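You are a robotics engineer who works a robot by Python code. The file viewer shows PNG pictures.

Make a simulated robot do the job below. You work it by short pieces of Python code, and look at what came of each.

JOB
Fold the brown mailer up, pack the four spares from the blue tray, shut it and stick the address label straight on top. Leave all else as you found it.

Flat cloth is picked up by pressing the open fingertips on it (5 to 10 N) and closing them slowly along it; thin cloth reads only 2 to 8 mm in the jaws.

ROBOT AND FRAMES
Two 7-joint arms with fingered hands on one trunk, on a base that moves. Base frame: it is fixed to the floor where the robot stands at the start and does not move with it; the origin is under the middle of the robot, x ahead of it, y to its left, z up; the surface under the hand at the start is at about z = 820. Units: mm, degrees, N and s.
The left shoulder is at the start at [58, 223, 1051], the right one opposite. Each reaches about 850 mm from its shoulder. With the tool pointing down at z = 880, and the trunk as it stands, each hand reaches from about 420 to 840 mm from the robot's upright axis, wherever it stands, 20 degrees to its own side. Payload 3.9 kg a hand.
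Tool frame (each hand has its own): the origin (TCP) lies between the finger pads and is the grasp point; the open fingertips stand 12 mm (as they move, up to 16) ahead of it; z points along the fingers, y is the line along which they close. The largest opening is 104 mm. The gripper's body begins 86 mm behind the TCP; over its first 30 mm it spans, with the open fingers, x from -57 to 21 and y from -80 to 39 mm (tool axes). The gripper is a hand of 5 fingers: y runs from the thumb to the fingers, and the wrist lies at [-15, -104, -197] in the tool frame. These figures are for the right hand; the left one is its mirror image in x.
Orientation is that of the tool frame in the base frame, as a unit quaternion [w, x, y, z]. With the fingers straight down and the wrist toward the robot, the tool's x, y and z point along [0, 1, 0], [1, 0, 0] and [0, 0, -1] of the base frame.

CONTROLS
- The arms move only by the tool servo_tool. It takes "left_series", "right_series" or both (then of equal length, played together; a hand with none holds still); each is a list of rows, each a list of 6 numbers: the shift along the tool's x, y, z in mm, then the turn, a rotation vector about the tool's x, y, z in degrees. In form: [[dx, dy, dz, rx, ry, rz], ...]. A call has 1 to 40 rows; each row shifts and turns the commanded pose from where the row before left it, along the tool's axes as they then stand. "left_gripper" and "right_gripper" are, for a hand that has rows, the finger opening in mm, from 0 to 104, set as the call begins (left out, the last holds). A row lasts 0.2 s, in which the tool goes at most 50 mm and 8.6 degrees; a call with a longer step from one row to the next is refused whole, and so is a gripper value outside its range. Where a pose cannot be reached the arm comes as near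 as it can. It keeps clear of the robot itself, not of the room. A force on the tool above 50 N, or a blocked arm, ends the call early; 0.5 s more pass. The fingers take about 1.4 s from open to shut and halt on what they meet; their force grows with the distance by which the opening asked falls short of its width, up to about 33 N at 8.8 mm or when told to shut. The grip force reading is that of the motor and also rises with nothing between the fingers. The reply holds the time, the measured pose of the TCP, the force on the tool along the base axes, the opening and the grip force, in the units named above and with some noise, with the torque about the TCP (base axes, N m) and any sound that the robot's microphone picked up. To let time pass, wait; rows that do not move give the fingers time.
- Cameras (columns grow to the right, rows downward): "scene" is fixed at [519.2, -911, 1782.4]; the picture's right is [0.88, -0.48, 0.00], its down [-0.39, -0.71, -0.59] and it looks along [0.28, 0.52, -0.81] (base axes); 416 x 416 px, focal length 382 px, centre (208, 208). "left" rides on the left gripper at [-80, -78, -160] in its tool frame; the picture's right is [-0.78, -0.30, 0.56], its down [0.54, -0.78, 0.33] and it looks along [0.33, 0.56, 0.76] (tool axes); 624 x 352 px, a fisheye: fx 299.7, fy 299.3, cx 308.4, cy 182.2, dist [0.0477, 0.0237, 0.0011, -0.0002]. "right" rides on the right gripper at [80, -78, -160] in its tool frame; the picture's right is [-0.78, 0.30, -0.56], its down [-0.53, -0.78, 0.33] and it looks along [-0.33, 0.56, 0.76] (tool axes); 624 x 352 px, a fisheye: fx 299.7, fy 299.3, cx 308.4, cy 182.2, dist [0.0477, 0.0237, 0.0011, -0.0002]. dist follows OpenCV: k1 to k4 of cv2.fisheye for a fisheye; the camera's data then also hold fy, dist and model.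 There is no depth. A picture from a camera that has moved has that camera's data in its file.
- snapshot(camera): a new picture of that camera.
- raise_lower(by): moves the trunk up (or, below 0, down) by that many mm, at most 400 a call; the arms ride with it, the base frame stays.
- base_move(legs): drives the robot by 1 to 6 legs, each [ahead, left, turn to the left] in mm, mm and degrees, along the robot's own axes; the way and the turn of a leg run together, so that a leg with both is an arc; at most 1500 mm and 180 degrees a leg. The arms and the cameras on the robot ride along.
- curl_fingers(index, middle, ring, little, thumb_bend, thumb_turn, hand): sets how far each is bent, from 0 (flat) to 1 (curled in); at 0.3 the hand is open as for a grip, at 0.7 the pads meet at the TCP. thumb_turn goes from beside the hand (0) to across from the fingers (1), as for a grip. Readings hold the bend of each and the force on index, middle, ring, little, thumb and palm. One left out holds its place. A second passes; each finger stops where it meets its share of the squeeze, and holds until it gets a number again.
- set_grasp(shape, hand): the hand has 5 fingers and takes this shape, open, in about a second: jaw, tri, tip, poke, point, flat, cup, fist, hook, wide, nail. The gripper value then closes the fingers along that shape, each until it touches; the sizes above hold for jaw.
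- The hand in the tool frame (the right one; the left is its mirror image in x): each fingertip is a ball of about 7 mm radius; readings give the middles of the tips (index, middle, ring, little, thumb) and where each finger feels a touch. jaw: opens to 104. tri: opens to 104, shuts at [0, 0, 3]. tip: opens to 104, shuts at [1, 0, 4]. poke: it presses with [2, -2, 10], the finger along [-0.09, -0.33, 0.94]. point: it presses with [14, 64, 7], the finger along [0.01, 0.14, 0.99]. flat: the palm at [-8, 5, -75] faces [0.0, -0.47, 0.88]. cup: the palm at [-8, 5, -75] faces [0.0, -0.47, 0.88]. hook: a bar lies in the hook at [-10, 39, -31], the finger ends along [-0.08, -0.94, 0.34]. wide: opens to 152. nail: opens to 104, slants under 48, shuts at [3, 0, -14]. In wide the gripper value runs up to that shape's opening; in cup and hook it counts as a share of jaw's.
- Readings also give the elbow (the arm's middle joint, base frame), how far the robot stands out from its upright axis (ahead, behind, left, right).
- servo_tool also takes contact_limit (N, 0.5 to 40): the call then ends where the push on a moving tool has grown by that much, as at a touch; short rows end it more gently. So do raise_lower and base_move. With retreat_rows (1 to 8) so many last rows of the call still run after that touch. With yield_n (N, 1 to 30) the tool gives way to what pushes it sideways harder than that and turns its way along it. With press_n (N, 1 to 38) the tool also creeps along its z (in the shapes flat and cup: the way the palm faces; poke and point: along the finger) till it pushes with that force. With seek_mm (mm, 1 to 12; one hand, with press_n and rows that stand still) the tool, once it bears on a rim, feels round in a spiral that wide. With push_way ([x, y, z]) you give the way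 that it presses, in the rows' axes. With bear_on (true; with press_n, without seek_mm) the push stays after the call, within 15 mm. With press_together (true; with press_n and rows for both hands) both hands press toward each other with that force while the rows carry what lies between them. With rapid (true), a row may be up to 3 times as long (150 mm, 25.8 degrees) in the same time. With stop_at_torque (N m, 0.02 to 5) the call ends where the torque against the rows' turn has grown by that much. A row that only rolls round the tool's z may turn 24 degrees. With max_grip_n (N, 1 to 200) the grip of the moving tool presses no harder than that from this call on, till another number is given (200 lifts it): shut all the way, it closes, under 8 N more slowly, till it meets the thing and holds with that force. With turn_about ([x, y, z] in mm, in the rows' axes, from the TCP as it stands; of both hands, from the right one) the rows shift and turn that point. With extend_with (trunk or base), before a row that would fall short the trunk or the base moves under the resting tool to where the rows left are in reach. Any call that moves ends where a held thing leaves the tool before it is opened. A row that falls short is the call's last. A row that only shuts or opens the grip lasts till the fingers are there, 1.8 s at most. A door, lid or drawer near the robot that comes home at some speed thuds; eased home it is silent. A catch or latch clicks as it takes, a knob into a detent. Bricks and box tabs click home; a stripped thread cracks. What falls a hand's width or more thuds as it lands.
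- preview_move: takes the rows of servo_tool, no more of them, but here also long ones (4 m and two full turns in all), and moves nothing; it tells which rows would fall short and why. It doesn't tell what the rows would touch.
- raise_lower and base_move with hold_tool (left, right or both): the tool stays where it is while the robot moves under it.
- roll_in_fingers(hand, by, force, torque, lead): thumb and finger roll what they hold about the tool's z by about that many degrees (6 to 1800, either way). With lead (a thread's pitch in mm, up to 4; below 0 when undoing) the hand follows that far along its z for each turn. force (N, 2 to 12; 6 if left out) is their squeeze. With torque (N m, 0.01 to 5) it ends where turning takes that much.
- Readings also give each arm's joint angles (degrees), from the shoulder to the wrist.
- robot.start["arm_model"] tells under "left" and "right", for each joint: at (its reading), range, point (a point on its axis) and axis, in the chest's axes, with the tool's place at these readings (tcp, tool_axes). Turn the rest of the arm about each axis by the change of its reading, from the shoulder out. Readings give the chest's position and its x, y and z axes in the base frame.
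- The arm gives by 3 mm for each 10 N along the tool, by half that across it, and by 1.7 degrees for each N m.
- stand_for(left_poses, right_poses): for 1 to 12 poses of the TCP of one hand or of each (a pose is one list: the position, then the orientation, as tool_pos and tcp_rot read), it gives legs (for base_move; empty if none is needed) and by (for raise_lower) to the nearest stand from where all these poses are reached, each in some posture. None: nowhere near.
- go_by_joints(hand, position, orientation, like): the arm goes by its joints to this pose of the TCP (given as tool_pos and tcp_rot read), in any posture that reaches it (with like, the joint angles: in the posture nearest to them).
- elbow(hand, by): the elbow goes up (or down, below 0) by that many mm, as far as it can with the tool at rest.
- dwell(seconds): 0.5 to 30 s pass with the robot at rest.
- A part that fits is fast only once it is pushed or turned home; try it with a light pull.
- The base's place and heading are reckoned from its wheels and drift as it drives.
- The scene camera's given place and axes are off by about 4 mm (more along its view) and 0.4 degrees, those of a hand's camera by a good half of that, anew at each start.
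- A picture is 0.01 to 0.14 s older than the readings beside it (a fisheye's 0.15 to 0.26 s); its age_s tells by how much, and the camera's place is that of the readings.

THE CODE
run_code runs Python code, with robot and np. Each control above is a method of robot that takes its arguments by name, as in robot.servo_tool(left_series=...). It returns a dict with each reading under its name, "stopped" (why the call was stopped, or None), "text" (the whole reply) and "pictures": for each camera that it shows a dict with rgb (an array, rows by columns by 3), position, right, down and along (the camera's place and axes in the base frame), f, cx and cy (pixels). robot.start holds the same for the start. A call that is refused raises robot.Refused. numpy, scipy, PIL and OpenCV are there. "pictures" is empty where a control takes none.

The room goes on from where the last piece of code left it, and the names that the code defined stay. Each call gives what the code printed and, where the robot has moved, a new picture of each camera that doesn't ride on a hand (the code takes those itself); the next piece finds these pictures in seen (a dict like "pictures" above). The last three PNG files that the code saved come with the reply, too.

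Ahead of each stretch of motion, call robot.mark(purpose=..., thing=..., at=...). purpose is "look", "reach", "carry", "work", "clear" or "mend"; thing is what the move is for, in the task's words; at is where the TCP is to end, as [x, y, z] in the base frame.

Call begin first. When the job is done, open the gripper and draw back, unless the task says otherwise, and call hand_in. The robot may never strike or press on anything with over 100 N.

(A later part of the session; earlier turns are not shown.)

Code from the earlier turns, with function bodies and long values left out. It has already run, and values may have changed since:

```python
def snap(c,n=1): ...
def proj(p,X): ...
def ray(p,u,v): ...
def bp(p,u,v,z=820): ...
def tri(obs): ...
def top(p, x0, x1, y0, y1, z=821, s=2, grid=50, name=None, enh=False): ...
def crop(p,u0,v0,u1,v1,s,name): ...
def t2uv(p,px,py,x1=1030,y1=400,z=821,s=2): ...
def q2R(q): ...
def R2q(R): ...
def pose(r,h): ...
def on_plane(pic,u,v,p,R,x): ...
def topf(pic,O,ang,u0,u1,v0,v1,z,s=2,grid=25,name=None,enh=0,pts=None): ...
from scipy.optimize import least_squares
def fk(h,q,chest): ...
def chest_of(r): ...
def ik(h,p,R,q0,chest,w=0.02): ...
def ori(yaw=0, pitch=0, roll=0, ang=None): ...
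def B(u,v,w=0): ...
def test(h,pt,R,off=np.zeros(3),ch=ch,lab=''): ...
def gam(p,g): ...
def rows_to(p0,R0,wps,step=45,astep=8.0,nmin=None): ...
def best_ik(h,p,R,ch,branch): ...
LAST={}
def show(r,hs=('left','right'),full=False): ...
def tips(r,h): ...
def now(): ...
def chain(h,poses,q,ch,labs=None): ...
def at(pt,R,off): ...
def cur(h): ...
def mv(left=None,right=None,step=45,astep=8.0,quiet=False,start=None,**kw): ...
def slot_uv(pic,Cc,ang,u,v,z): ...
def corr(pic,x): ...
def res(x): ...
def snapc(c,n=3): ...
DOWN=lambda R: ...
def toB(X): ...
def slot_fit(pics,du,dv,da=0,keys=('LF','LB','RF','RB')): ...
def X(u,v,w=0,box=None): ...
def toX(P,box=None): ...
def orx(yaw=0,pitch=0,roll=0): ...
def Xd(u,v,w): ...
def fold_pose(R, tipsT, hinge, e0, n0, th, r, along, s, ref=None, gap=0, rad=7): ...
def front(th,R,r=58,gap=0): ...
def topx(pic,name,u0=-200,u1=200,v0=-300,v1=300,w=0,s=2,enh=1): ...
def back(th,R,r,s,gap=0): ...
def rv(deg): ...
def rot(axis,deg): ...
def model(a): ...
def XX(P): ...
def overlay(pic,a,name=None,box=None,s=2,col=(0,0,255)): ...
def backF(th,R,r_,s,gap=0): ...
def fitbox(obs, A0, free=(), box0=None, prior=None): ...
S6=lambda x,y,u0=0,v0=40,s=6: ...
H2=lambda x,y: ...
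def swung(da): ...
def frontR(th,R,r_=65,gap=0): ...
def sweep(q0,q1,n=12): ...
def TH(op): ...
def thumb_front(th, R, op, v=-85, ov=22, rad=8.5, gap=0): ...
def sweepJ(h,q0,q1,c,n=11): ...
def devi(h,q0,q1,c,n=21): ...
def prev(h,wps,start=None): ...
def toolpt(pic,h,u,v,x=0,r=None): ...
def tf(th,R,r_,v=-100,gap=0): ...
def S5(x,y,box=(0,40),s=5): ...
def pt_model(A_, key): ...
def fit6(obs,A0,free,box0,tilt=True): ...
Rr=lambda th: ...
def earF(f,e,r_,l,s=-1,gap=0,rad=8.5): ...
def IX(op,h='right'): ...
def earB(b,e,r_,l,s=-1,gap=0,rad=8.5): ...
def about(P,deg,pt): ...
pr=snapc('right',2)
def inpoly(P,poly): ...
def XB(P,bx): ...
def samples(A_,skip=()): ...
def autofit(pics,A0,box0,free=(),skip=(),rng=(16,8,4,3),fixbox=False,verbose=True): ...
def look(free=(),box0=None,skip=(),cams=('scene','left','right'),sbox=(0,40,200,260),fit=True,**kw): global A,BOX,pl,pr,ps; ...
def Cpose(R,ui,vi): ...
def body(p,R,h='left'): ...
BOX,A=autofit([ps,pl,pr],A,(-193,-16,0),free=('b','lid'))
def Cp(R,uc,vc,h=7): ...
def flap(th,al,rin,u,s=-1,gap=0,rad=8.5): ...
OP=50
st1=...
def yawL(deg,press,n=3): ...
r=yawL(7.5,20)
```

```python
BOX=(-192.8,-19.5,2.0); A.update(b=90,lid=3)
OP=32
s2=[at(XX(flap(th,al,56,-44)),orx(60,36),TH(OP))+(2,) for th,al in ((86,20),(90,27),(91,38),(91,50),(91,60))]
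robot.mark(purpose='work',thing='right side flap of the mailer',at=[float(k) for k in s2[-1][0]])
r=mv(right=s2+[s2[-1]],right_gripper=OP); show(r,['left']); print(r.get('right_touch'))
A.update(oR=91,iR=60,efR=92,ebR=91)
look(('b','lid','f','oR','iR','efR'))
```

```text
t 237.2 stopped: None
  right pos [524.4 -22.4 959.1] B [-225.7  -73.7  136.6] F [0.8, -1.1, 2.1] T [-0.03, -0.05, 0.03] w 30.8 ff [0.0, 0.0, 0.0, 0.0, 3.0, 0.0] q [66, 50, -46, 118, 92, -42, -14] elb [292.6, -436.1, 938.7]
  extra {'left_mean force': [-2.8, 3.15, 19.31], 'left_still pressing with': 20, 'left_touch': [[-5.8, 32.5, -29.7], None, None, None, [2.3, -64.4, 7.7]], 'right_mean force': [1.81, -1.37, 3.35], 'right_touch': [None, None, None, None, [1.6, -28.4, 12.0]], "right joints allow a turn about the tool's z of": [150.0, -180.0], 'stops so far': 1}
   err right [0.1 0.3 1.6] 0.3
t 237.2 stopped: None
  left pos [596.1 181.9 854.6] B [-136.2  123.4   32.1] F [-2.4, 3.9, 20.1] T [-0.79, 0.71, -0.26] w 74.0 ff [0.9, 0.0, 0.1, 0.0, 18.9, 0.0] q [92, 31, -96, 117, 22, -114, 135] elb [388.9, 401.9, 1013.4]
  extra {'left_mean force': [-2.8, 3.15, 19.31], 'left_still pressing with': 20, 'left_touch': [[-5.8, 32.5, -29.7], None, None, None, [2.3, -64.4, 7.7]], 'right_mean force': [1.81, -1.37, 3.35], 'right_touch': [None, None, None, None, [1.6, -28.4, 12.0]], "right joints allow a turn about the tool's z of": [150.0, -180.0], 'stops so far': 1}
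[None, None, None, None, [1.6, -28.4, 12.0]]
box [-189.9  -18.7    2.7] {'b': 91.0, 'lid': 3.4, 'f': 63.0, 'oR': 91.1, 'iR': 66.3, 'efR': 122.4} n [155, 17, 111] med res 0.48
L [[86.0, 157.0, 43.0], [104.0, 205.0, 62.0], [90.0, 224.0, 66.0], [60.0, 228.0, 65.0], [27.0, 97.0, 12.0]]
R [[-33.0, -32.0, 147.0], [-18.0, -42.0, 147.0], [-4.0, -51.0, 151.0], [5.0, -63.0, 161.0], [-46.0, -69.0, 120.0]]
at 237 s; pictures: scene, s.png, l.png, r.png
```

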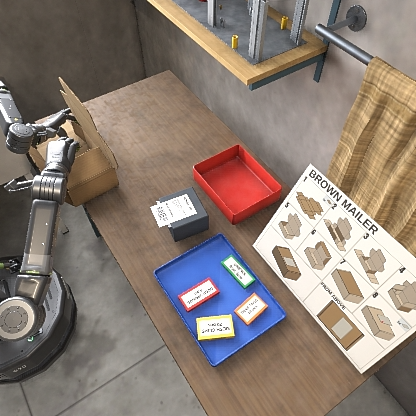

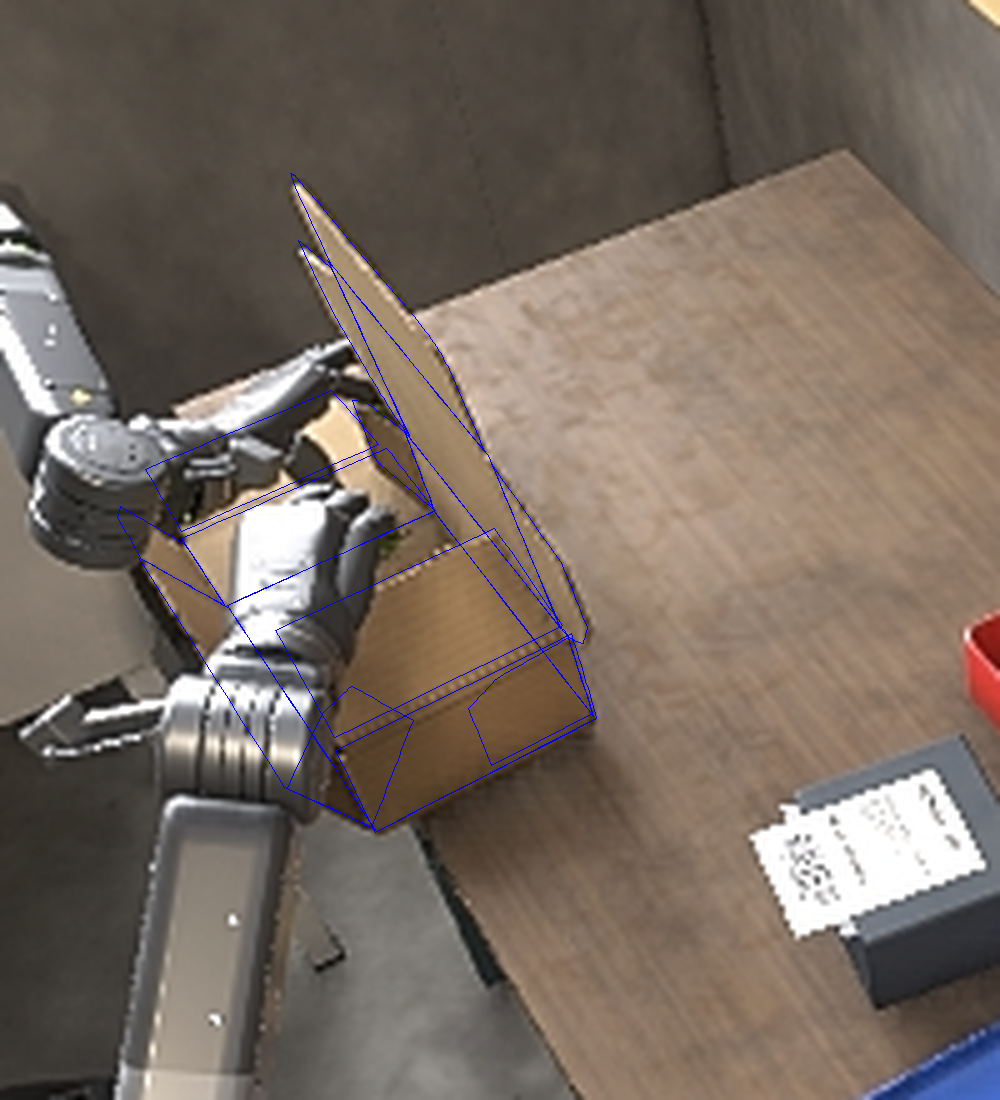

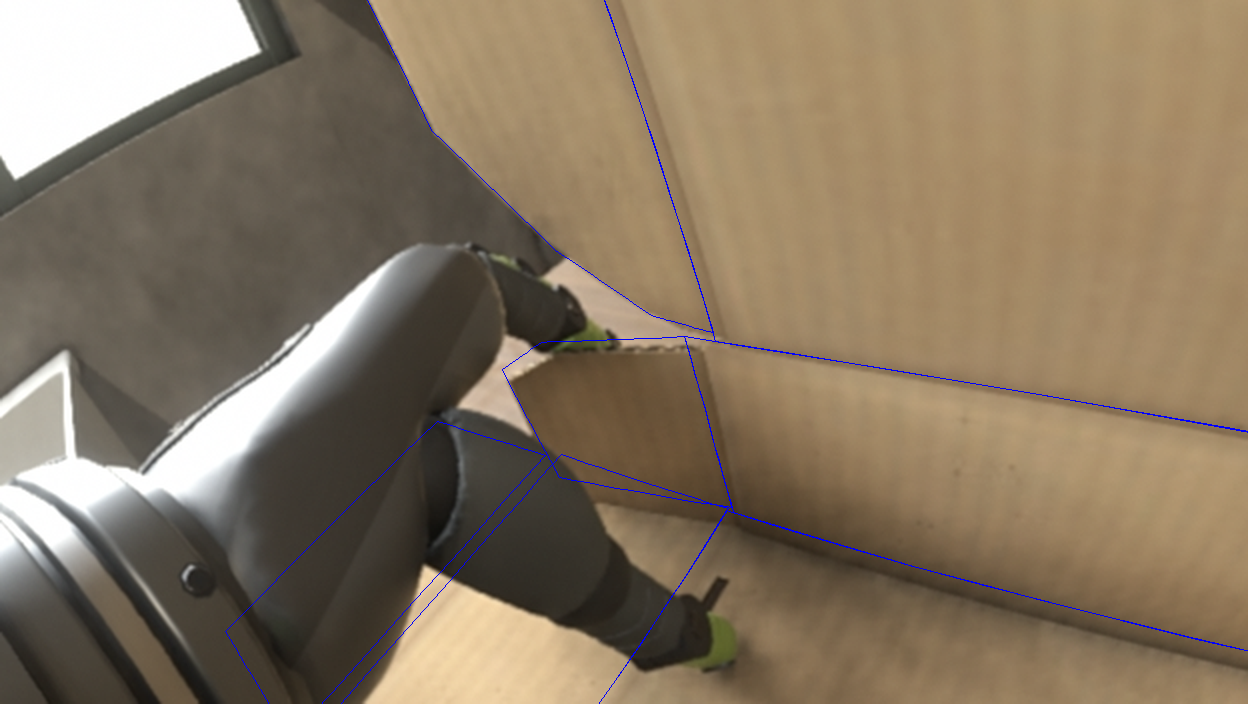

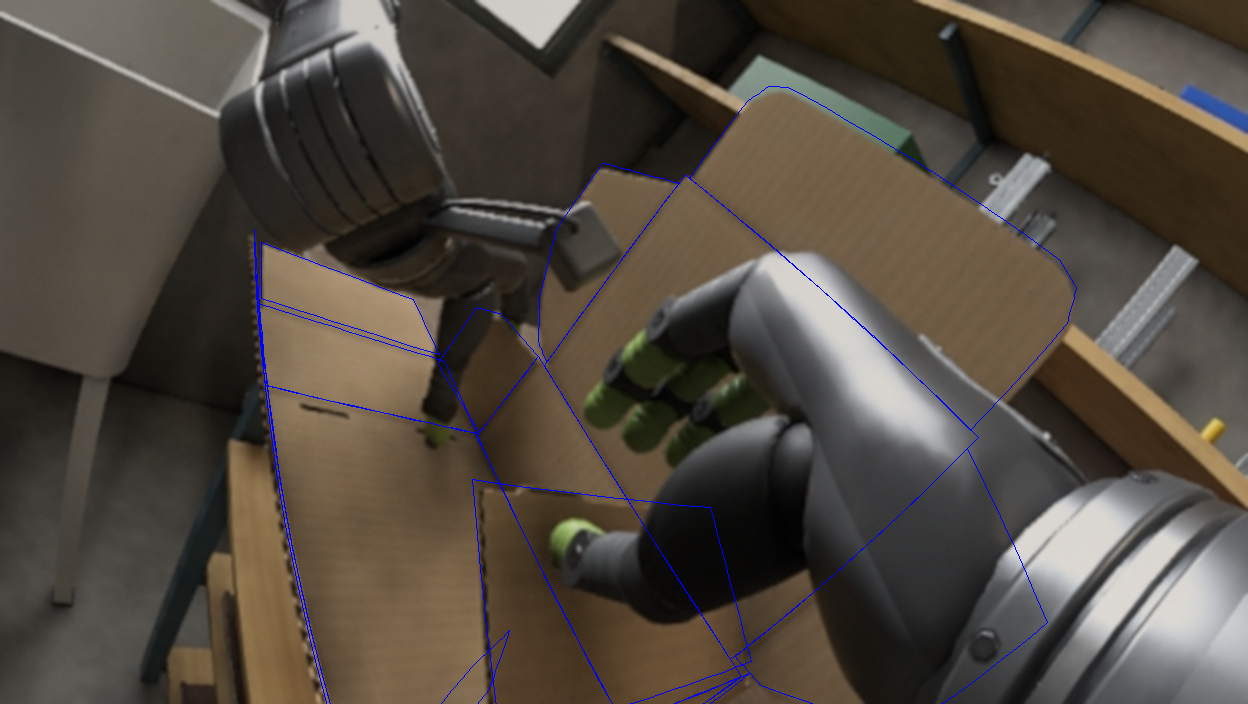

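```python
A['efR']=95; A['iR']=63
r=LAST['r']; p,R=cur('right'); ft=np.array(r['right_fingertips']); T0=p+R@ft[4]
nrm=Xd(0,-0.454,0.891)
def hand_over(y,pi,du): 
    R_=orx(y,pi); return at(T0+Xd(du,0,0),R_,ft[4])
for y,pi,du in ((30,22,-5),(8,10,-10),(-4,3,-14),(-4,0,-14)):
    P=hand_over(y,pi,du); tp=P[0]+ft@P[1].T
    print(y,pi,toX(tp[0]).round(),'normal gaps',((tp-T0)@nrm).round(1))
wv=[hand_over(30,24,-5),hand_over(6,12,-10),hand_over(-4,3,-14)+(2,)]
Pi=wv[-1]; I0=Pi[0]+Pi[1]@ft[0]
wv+=[at(I0,orx(-4,-6),ft[0])+(2,)]
prev('right',wv)
```

```text
30 22 [-17. -41. 137.] normal gaps [ 1.9  9.4 19.8 35.2  0. ]
8 10 [-11. -55. 127.] normal gaps [ 0.   8.5 19.7 35.7  0. ]
-4 3 [-13. -65. 121.] normal gaps [-0.7  7.9 19.1 35.1  0. ]
-4 0 [-13. -65. 119.] normal gaps [-2.9  5.7 16.9 32.8  0. ]
every row is in reach
right fingertips at the last pose, as now bent (base frame): [[551.0, -30.0, 942.0], [552.0, -47.0, 942.0], [554.0, -64.0, 946.0], [558.0, -79.0, 958.0], [505.0, -40.0, 948.0]]
at 237 s; pictures: scene
```

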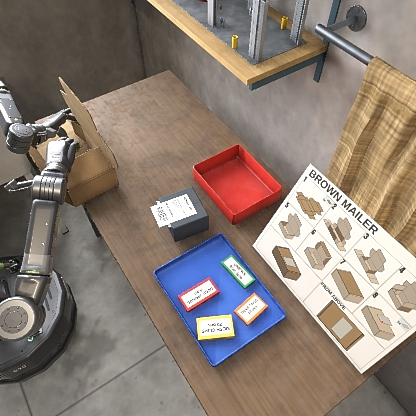

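```python
wv=[hand_over(30,33,-4),hand_over(6,23,-9),hand_over(-4,12,-13)+(2,),hand_over(-4,3,-14)+(2,)]
Pi=wv[-1]; I0=Pi[0]+Pi[1]@ft[0]
wv+=[at(I0,orx(-4,-5),ft[0])+(2,)]
robot.mark(purpose='work',thing='right inner panel of the mailer',at=[float(k) for k in wv[-1][0]])
r=mv(right=wv); print(r.get('right_touch'),toX(tips(r,'right')).round().tolist())
look(('oR','iR'),fixbox=True)
```

```text
t 240.5 stopped: None
  right pos [529.3 -38.1 949.9] B [-222.2  -89.8  127.4] F [1.1, -0.7, 0.9] T [0.01, -0.02, 0.0] w 30.4 ff [1.5, 0.0, 0.0, 0.1, 0.0, 0.0] q [92, 26, -60, 112, 60, -108, 68] elb [400.7, -325.8, 1021.0]
  extra {'left_still pressing with': 20, 'left_touch': [[-5.9, 32.8, -29.4], None, None, None, [0.8, -63.7, 8.3]], 'right_touch': [[10.1, 24.0, 12.6], None, None, None, None], "right joints allow a turn about the tool's z of": [140.0, -200.0], 'stops so far': 1}
   err right [-0.2 -0.2  0. ] 0.2
[[10.1, 24.0, 12.6], None, None, None, None] [[-13.0, -65.0, 122.0], [-14.0, -83.0, 122.0], [-14.0, -99.0, 126.0], [-12.0, -114.0, 137.0], [-59.0, -68.0, 126.0]]
box [-189.9  -18.7    3.1] {'oR': 86.9, 'iR': 71.8} n [157, 19, 57] med res 0.58
L [[90.0, 158.0, 43.0], [108.0, 206.0, 62.0], [94.0, 225.0, 66.0], [64.0, 229.0, 65.0], [31.0, 98.0, 11.0]]
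R [[-14.0, -65.0, 122.0], [-15.0, -83.0, 122.0], [-15.0, -99.0, 126.0], [-12.0, -114.0, 137.0], [-60.0, -68.0, 126.0]]
at 241 s; pictures: scene, s.png, l.png, r.png
```

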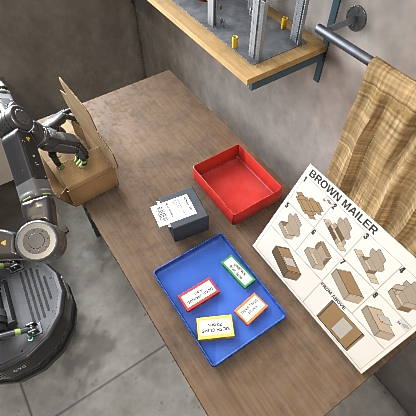

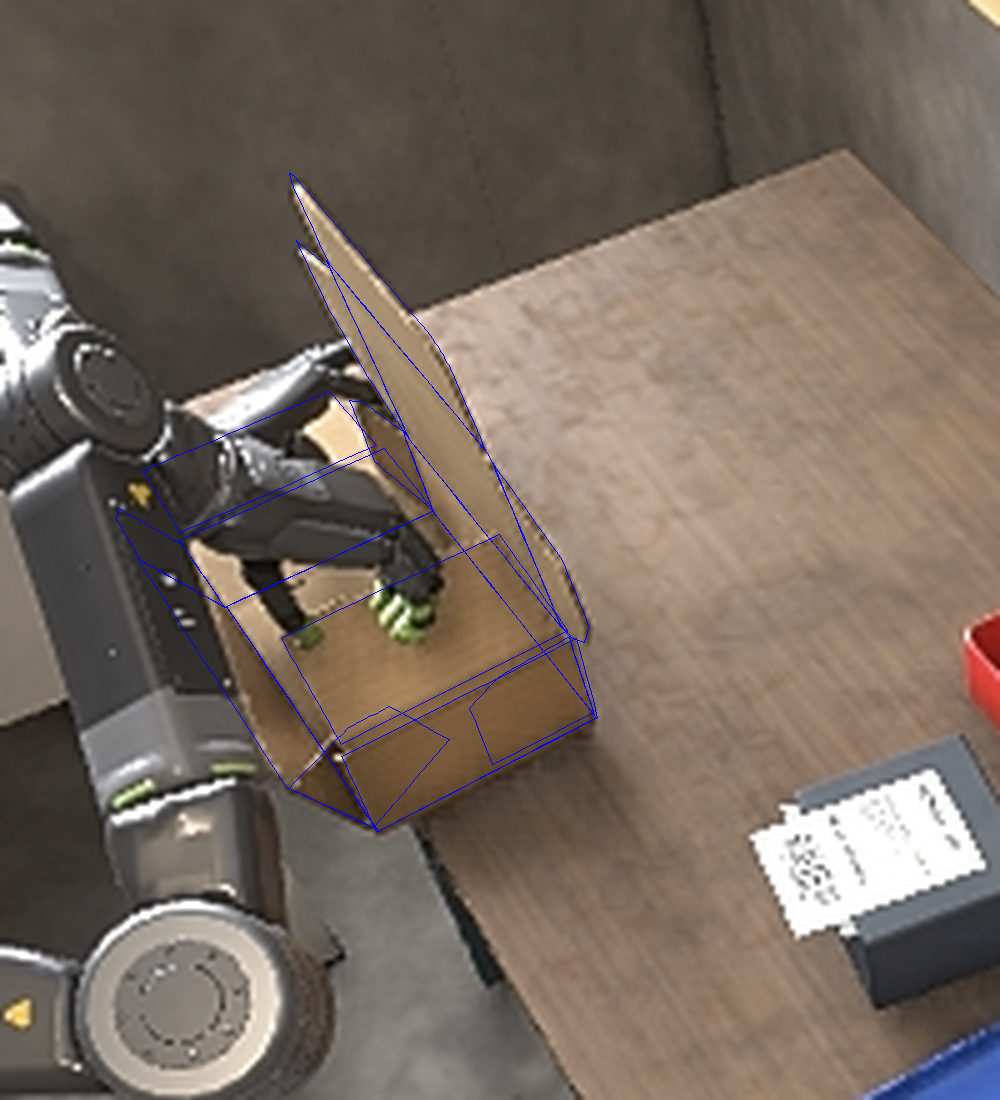

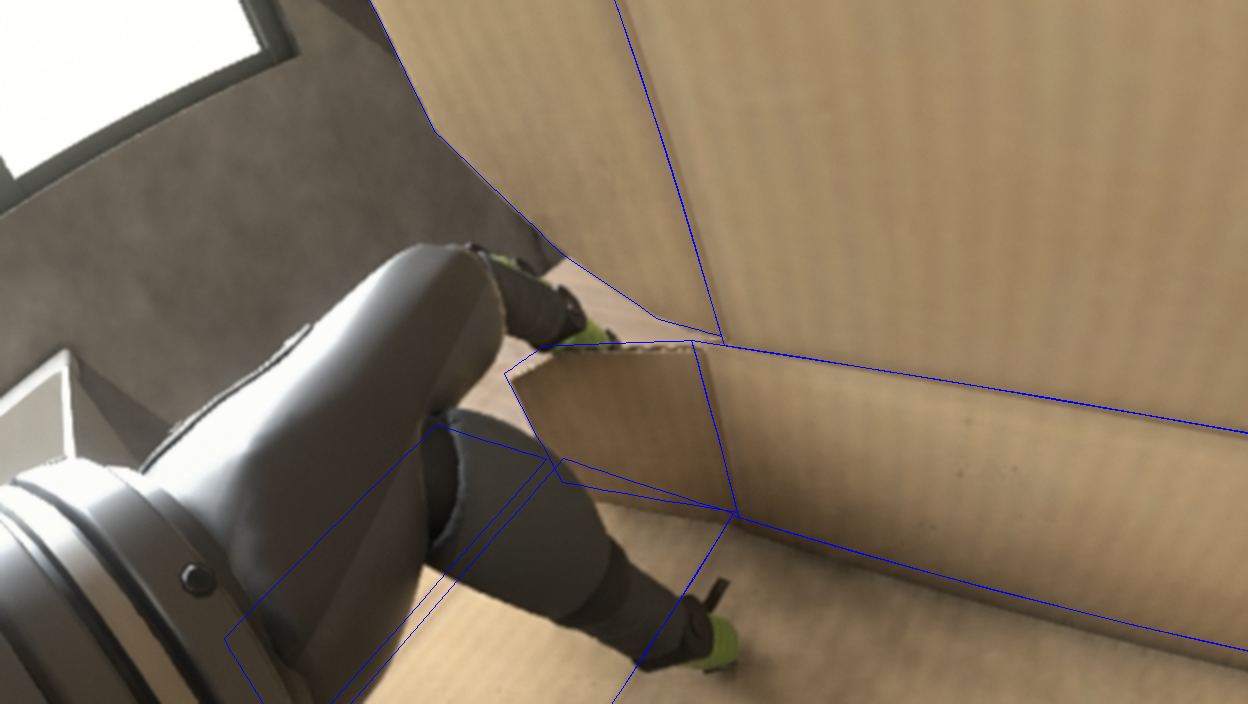

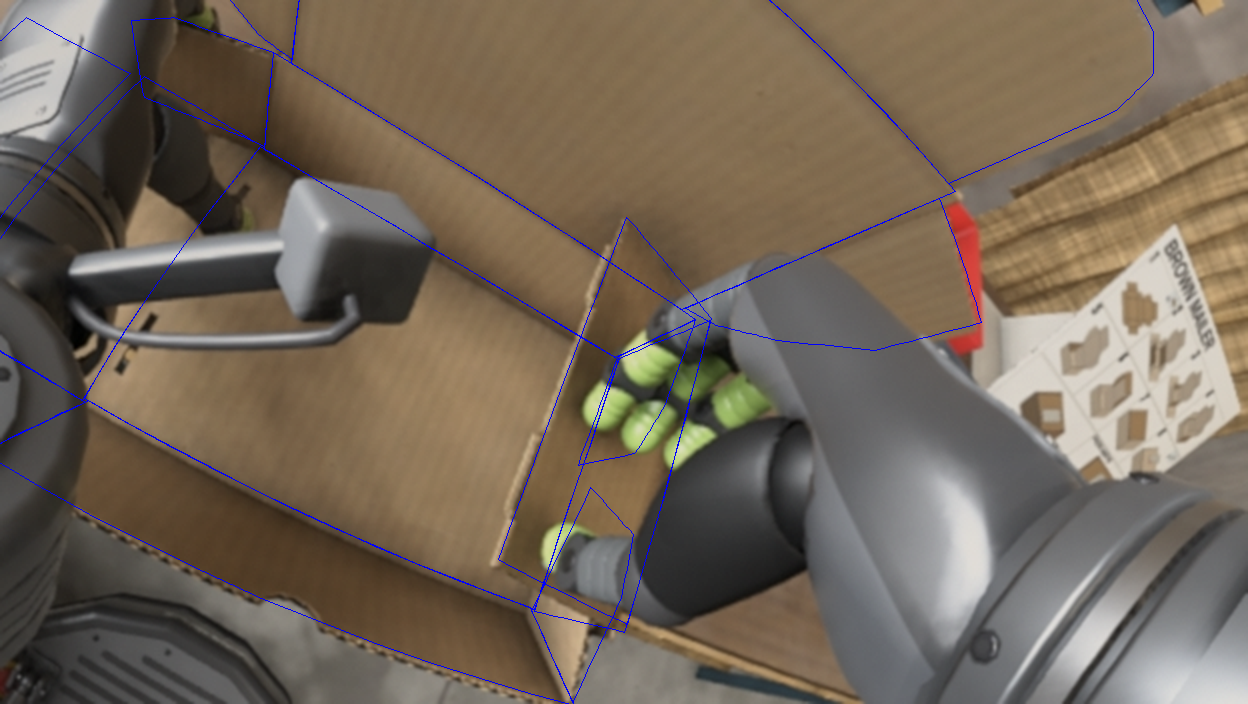

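```python
BOX=(-190.3,-18.6,2.9); A.update(oR=89,iR=65,f=61)
IO=np.array([6,57,3.5]); TO=np.array([0,-59.,2])
wv=[at(X(-42,-66,121),orx(8,-2),IO)+(5,),at(X(-43,-66,121),orx(13,14),IO)+(2,),at(X(-42,-66,121),orx(14,28),IO)+(2,)]
for P in wv: print(toX(P[0]+P[1]@TO).round())
robot.mark(purpose='reach',thing='front wall of the mailer',at=[float(k) for k in wv[-1][0]])
r=mv(right=wv,right_gripper=104); print(r.get('right_touch'))
look(('oR','iR','f'))
```

```text
[-156.  -88.  127.]
[-152.  -97.   94.]
[-141.  -97.   68.]
t 243.0 stopped: None
  right pos [475.2 -58.8 927.8] B [-277.9 -105.6  105.3] F [-0.9, -1.9, 0.9] T [0.04, -0.09, -0.08] w 95.7 ff [1.8, 0.0, 0.0, 0.1, 0.0, 0.1] q [83, 48, -65, 144, 40, -85, 67] elb [326.2, -425.5, 994.0]
  extra {'left_still pressing with': 20, 'left_touch': [[-5.8, 32.6, -30.2], None, None, None, [0.9, -63.9, 8.3]], 'right_touch': [[9.1, 55.6, 8.2], None, None, None, None], 'right hand out of reach, approached as far as the arm can': 'row 10 (row 10: joint 4 at its end (1 is at the shoulder); short by 7.0 mm and 7.0 degrees)', "right joints allow a turn about the tool's z of": [0.0, -250.0], 'stops so far': 1}
   err right [-1.2  1.8  8. ] 8.2
[[9.1, 55.6, 8.2], None, None, None, None]
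box [-191.3  -19.8    2.9] {'oR': 88.5, 'iR': 65.4, 'f': 63.2} n [157, 20, 85] med res 0.51
L [[91.0, 159.0, 43.0], [109.0, 207.0, 62.0], [94.0, 226.0, 66.0], [64.0, 230.0, 65.0], [32.0, 100.0, 11.0]]
R [[-39.0, -64.0, 122.0], [-33.0, -79.0, 121.0], [-29.0, -95.0, 123.0], [-35.0, -113.0, 142.0], [-144.0, -94.0, 85.0]]
at 244 s; pictures: scene, s.png, l.png, r.png
```

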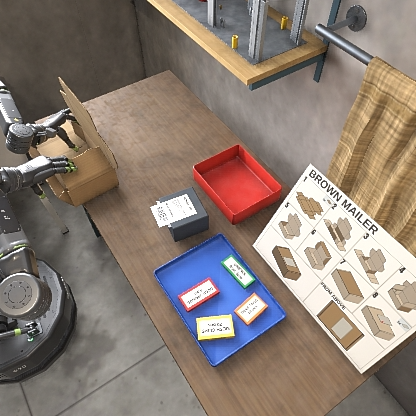

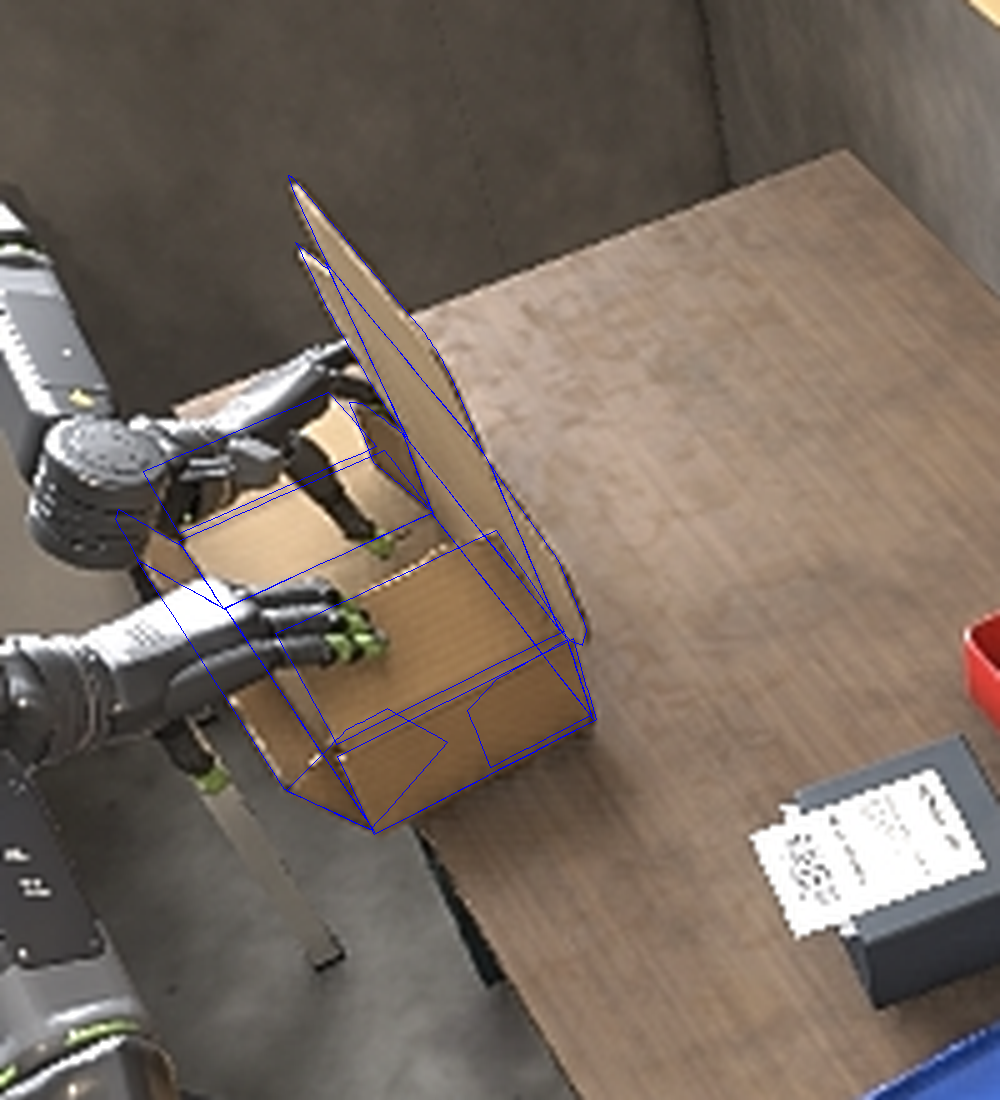

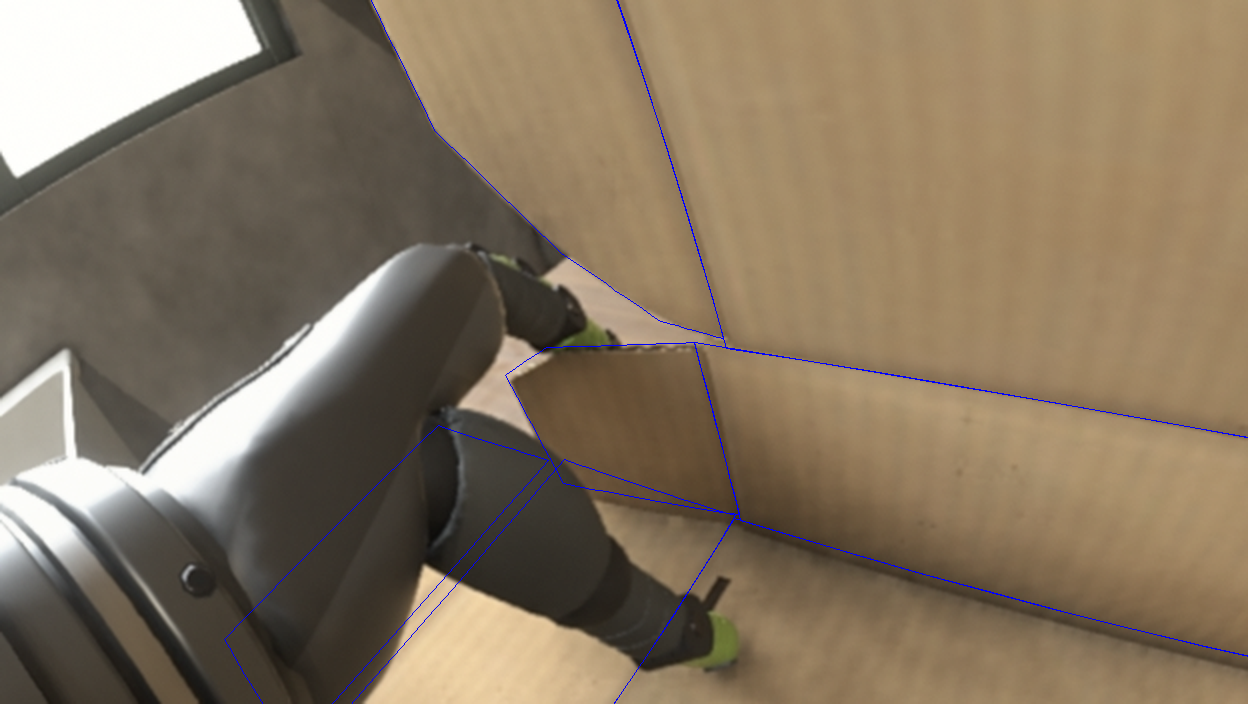

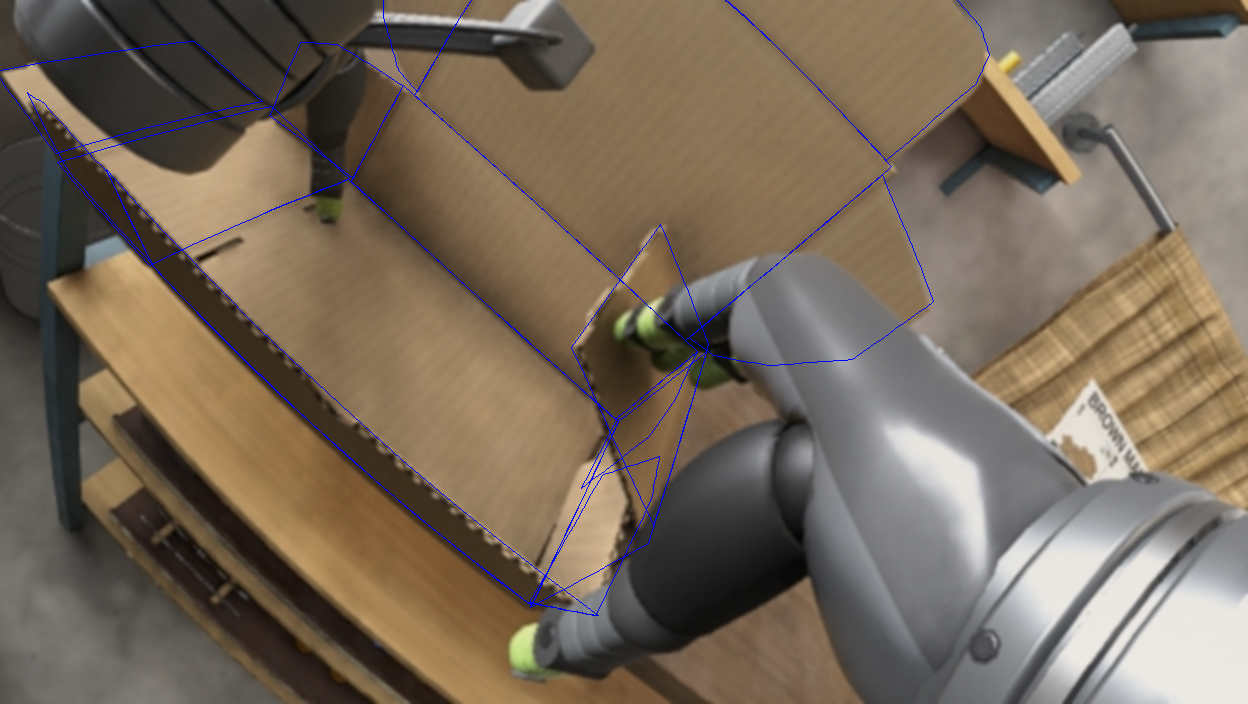

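```python
def aimtips(h):
    t=robot.preview_move(**{h+'_series':[[0.]*6]})['text']; import re,ast
    l=[x for x in t.split('\n') if 'fingertips at the last pose' in x][0]; print(t.split('\n')[0]); return np.array(ast.literal_eval(l.split(': ',1)[1]))
print((aimtips('right')-tips(LAST['r'],'right')).round(1))
BOX2,A2=autofit([pr],dict(A,efR=112),BOX,free=('efR','f'),fixbox=True)
IO=np.array(LAST['r']['right_fingertips'][0]); TO=np.array(LAST['r']['right_fingertips'][4]); print(IO,TO)
wv=[at(X(-32,-65,121),orx(17,27),IO)+(2,),at(X(-22,-65,121),orx(17,31),IO)+(2,),at(X(-4,-65,121),orx(16,30),IO)+(2,),at(X(8,-65,121),orx(15,29),IO)+(2,)]
for P in wv: print(toX(P[0]+P[1]@TO).round())
prev('right',wv); chain('right',[w_[:2] for w_ in wv],np.array(LAST['r']['right_joint angles']),chest_of(LAST['r']))
```

```text
every row is in reach
[[ 1.3  0.1 -0. ]
 [-0.2 -2.  -0.9]
 [-0.7 -2.   0.1]
 [ 0.1 -0.6 -1.5]
 [-0.1 -1.2 -2.5]]
box [-191.3  -19.8    2.3] {'efR': 104.4, 'f': 62.8} n [95] med res 0.57
[ 5.5 56.4  3.1] [ -0.2 -58.5   0.4]
[-129. -101.   71.]
[-116. -100.   64.]
[-99. -98.  66.]
[-89. -97.  68.]
every row is in reach
right fingertips at the last pose, as now bent (base frame): [[566.0, -31.0, 937.0], [580.0, -44.0, 942.0], [586.0, -60.0, 946.0], [581.0, -79.0, 962.0], [479.0, -75.0, 888.0]]
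0 [487. -61. 921.] [ 77  53 -66 144  30 -73  65] 0.6 0.2 elb [ 295. -445.  979.] wr [ 328. -152. 1049.]
1 [498. -59. 917.] [ 74  54 -67 143  22 -69  66] 0.0 0.0 elb [ 289. -446.  968.] wr [ 331. -153. 1032.]
2 [515. -56. 918.] [ 75  52 -67 140  24 -69  65] 0.0 0.0 elb [ 300. -438.  969.] wr [ 348. -147. 1037.]
3 [526. -54. 919.] [ 76  50 -67 137  25 -71  64] 0.0 0.0 elb [ 309. -431.  970.] wr [ 360. -141. 1041.]
at 247 s; pictures: scene
```

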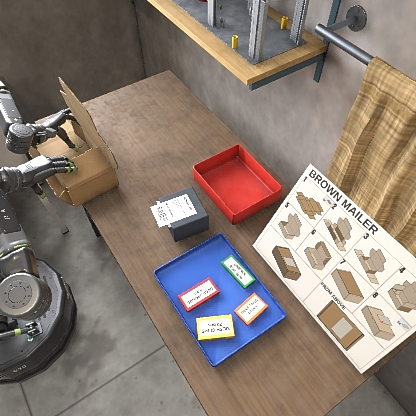

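```python
wv=[at(X(-33,-65,121),orx(18,27.5),IO)+(2,),at(X(-25,-65,121),orx(18,32),IO)+(2,),at(X(-8,-65,121),orx(16,32),IO)+(2,),at(X(6,-65,121),orx(15,31),IO)+(3,)]
robot.mark(purpose='work',thing='front wall of the mailer',at=[float(k) for k in wv[-1][0]])
r=mv(right=wv); show(r,['left']); print(r.get('right_touch'))
A.update(f=86,efR=92)
look(('oR','iR','f','b','lid'))
```

```text
t 249.3 stopped: None
  right pos [521.4 -54.8 917.4] B [-231.5 -105.7   94.9] F [-1.6, -1.9, -0.3] T [0.06, -0.06, -0.04] w 90.1 ff [1.3, 0.0, 0.0, 0.0, 1.0, 0.0] q [75, 49, -66, 139, 24, -73, 64] elb [310.6, -432.0, 962.1]
  extra {'left_still pressing with': 20, 'left_touch': [[-6.0, 33.4, -29.6], None, None, None, [1.4, -62.3, 7.9]], 'right_touch': [[8.2, 48.3, 9.3], None, None, None, [-2.1, -52.3, 3.1]], "right joints allow a turn about the tool's z of": [40.0, -250.0], 'stops so far': 1}
   err right [-3.5 -1.   0.3] 1.9
t 249.3 stopped: None
  left pos [598.  183.6 854.7] B [-134.2  125.    32.2] F [-2.7, 4.0, 21.1] T [-0.81, 0.72, -0.24] w 73.9 ff [1.0, 0.0, 0.1, 0.1, 20.2, 0.0] q [91, 31, -96, 117, 22, -113, 136] elb [390.0, 403.4, 1008.8]
  extra {'left_still pressing with': 20, 'left_touch': [[-6.0, 33.4, -29.6], None, None, None, [1.4, -62.3, 7.9]], 'right_touch': [[8.2, 48.3, 9.3], None, None, None, [-2.1, -52.3, 3.1]], "right joints allow a turn about the tool's z of": [40.0, -250.0], 'stops so far': 1}
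[[8.2, 48.3, 9.3], None, None, None, [-2.1, -52.3, 3.1]]
box [-190.2  -20.5    2.9] {'oR': 91.0, 'iR': 62.5, 'f': 83.3, 'b': 92.8, 'lid': 1.3} n [138, 21, 79] med res 0.51
L [[89.0, 160.0, 43.0], [108.0, 208.0, 62.0], [93.0, 227.0, 66.0], [63.0, 231.0, 65.0], [31.0, 100.0, 11.0]]
R [[-3.0, -67.0, 115.0], [9.0, -80.0, 120.0], [13.0, -97.0, 122.0], [4.0, -115.0, 139.0], [-94.0, -96.0, 66.0]]
at 250 s; pictures: scene, s.png, l.png, r.png
```

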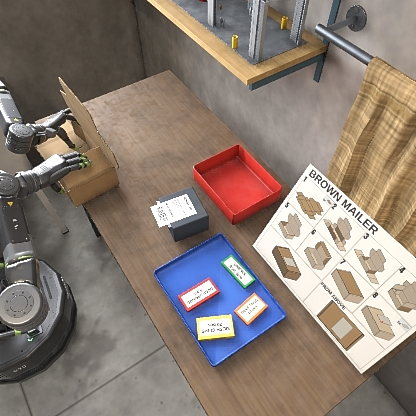

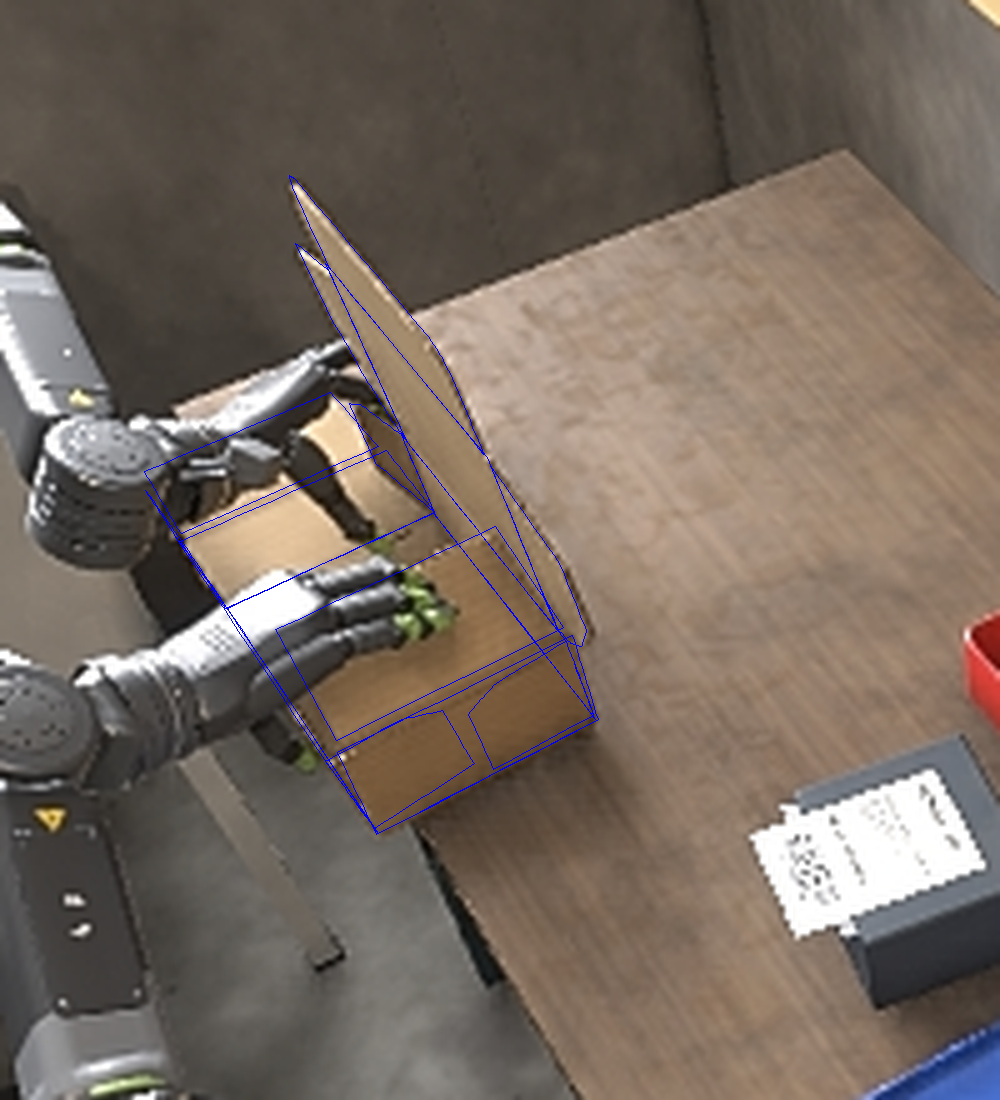

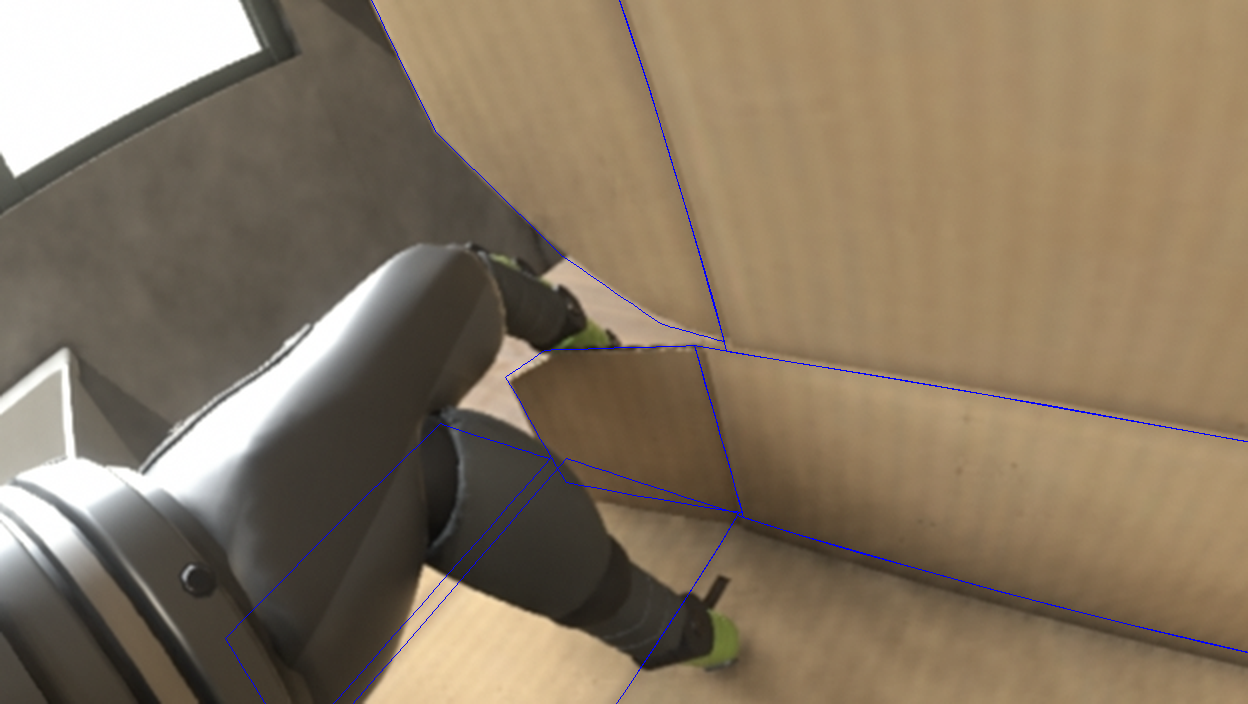

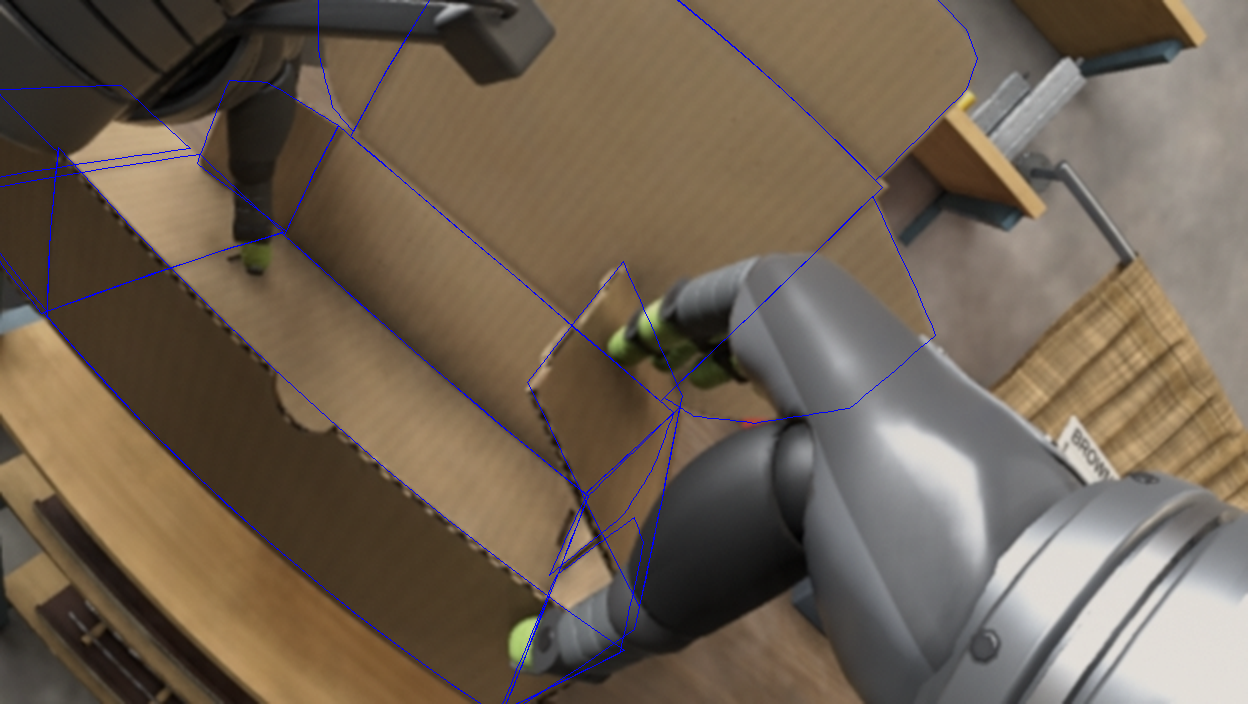

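```python
r=LAST['r']; IO=np.array([5.5,52,4.]); TO=np.array([0,-58.5,0.5])
def two_pt(Tp,vw,roll,y0=15,p0=15,TO=TO,IO=IO):
    def f(x):
        R=orx(x[0],x[1],roll); i=toX(Tp+R@(IO-TO)); return i[1:]-vw
    s=least_squares(f,[y0,p0]); R=orx(s.x[0],s.x[1],roll); print('  yaw,pitch',s.x.round(1),'idx',toX(Tp+R@(IO-TO)).round())
    return at(Tp,R,TO)
wv=[two_pt(X(tu,-94,63),flap(90,al,54,0)[1:],ro)+(2,) for al,ro,tu in ((72,6,-91),(85,14,-90),(98,22,-89.5),(110,28,-89.5))]
ft=np.array(r['right_fingertips'])
print(toX(wv[-1][0]+ft@wv[-1][1].T).round())
prev('right',wv)
robot.mark(purpose='work',thing='right inner panel of the mailer',at=[float(k) for k in wv[-1][0]])
r=mv(right=wv+[wv[-1]]); show(r,['left']); print(r.get('right_touch'),r['right_fingertips'])
A.update(f=88,iR=110,oR=90)
look(('oR','iR','f','b','lid'))
```

```text
yaw,pitch [15.7 26.3] idx [  6. -66. 109.]
  yaw,pitch [19.7 19.6] idx [ 10. -61.  97.]
  yaw,pitch [20.2 12.6] idx [ 13. -59.  84.]
  yaw,pitch [17.5  5.8] idx [ 15. -60.  72.]
[[  13.  -61.   71.]
 [  26.  -71.   65.]
 [  32.  -86.   59.]
 [  34. -110.   69.]
 [ -88.  -94.   63.]]
every row is in reach
right fingertips at the last pose, as now bent (base frame): [[577.0, -23.0, 892.0], [593.0, -34.0, 886.0], [600.0, -48.0, 881.0], [606.0, -70.0, 891.0], [483.0, -70.0, 884.0]]
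t 254.7 stopped: None
  right pos [535.7 -49.2 896.7] B [-216.8 -101.4   74.2] F [-2.1, 1.9, 10.1] T [-0.13, -0.76, 0.2] w 94.9 ff [0.0, 0.0, 4.3, 6.2, 1.9, 0.0] q [77, 52, -62, 117, 74, -55, 47] elb [302.6, -438.1, 977.2]
  extra {'left_mean force': [-1.75, 2.97, 19.75], 'left_still pressing with': 20, 'left_touch': [[-6.1, 32.9, -30.8], None, None, None, [-0.3, -64.3, 6.9]], 'right_mean force': [-2.27, 0.51, 9.43], 'right_touch': [None, None, [-30.7, 63.1, 4.2], [-44.8, 58.9, -18.2], [-1.1, -51.5, -8.6]], "right joints allow a turn about the tool's z of": [140.0, -190.0], 'stops so far': 1}
   err right [2.5 0.3 5.6] 1.5
t 254.7 stopped: None
  left pos [596.8 182.3 853. ] B [-135.5  123.8   30.5] F [-2.0, 2.5, 19.8] T [-0.85, 0.68, -0.21] w 73.8 ff [1.0, 0.0, 0.1, 0.0, 18.9, 0.0] q [91, 31, -96, 117, 22, -113, 136] elb [390.0, 403.4, 1008.8]
  extra {'left_mean force': [-1.75, 2.97, 19.75], 'left_still pressing with': 20, 'left_touch': [[-6.1, 32.9, -30.8], None, None, None, [-0.3, -64.3, 6.9]], 'right_mean force': [-2.27, 0.51, 9.43], 'right_touch': [None, None, [-30.7, 63.1, 4.2], [-44.8, 58.9, -18.2], [-1.1, -51.5, -8.6]], "right joints allow a turn about the tool's z of": [140.0, -190.0], 'stops so far': 1}
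[None, None, [-30.7, 63.1, 4.2], [-44.8, 58.9, -18.2], [-1.1, -51.5, -8.6]] [[5.8, 54.3, 4.1], [-10.5, 59.1, 4.2], [-26.9, 60.9, -0.2], [-41.9, 58.5, -20.8], [-0.5, -57.5, 0.9]]
box [-181.1  -23.6    3.8] {'oR': 116.4, 'iR': 119.2, 'f': 82.8, 'b': 97.1, 'lid': -2.4} n [129, 26, 72] med res 0.5
L [[82.0, 161.0, 41.0], [100.0, 209.0, 60.0], [86.0, 228.0, 64.0], [57.0, 232.0, 63.0], [23.0, 103.0, 9.0]]
R [[10.0, -55.0, 79.0], [19.0, -68.0, 72.0], [25.0, -83.0, 69.0], [27.0, -106.0, 80.0], [-96.0, -89.0, 67.0]]
at 256 s; pictures: scene, s.png, l.png, r.png
```

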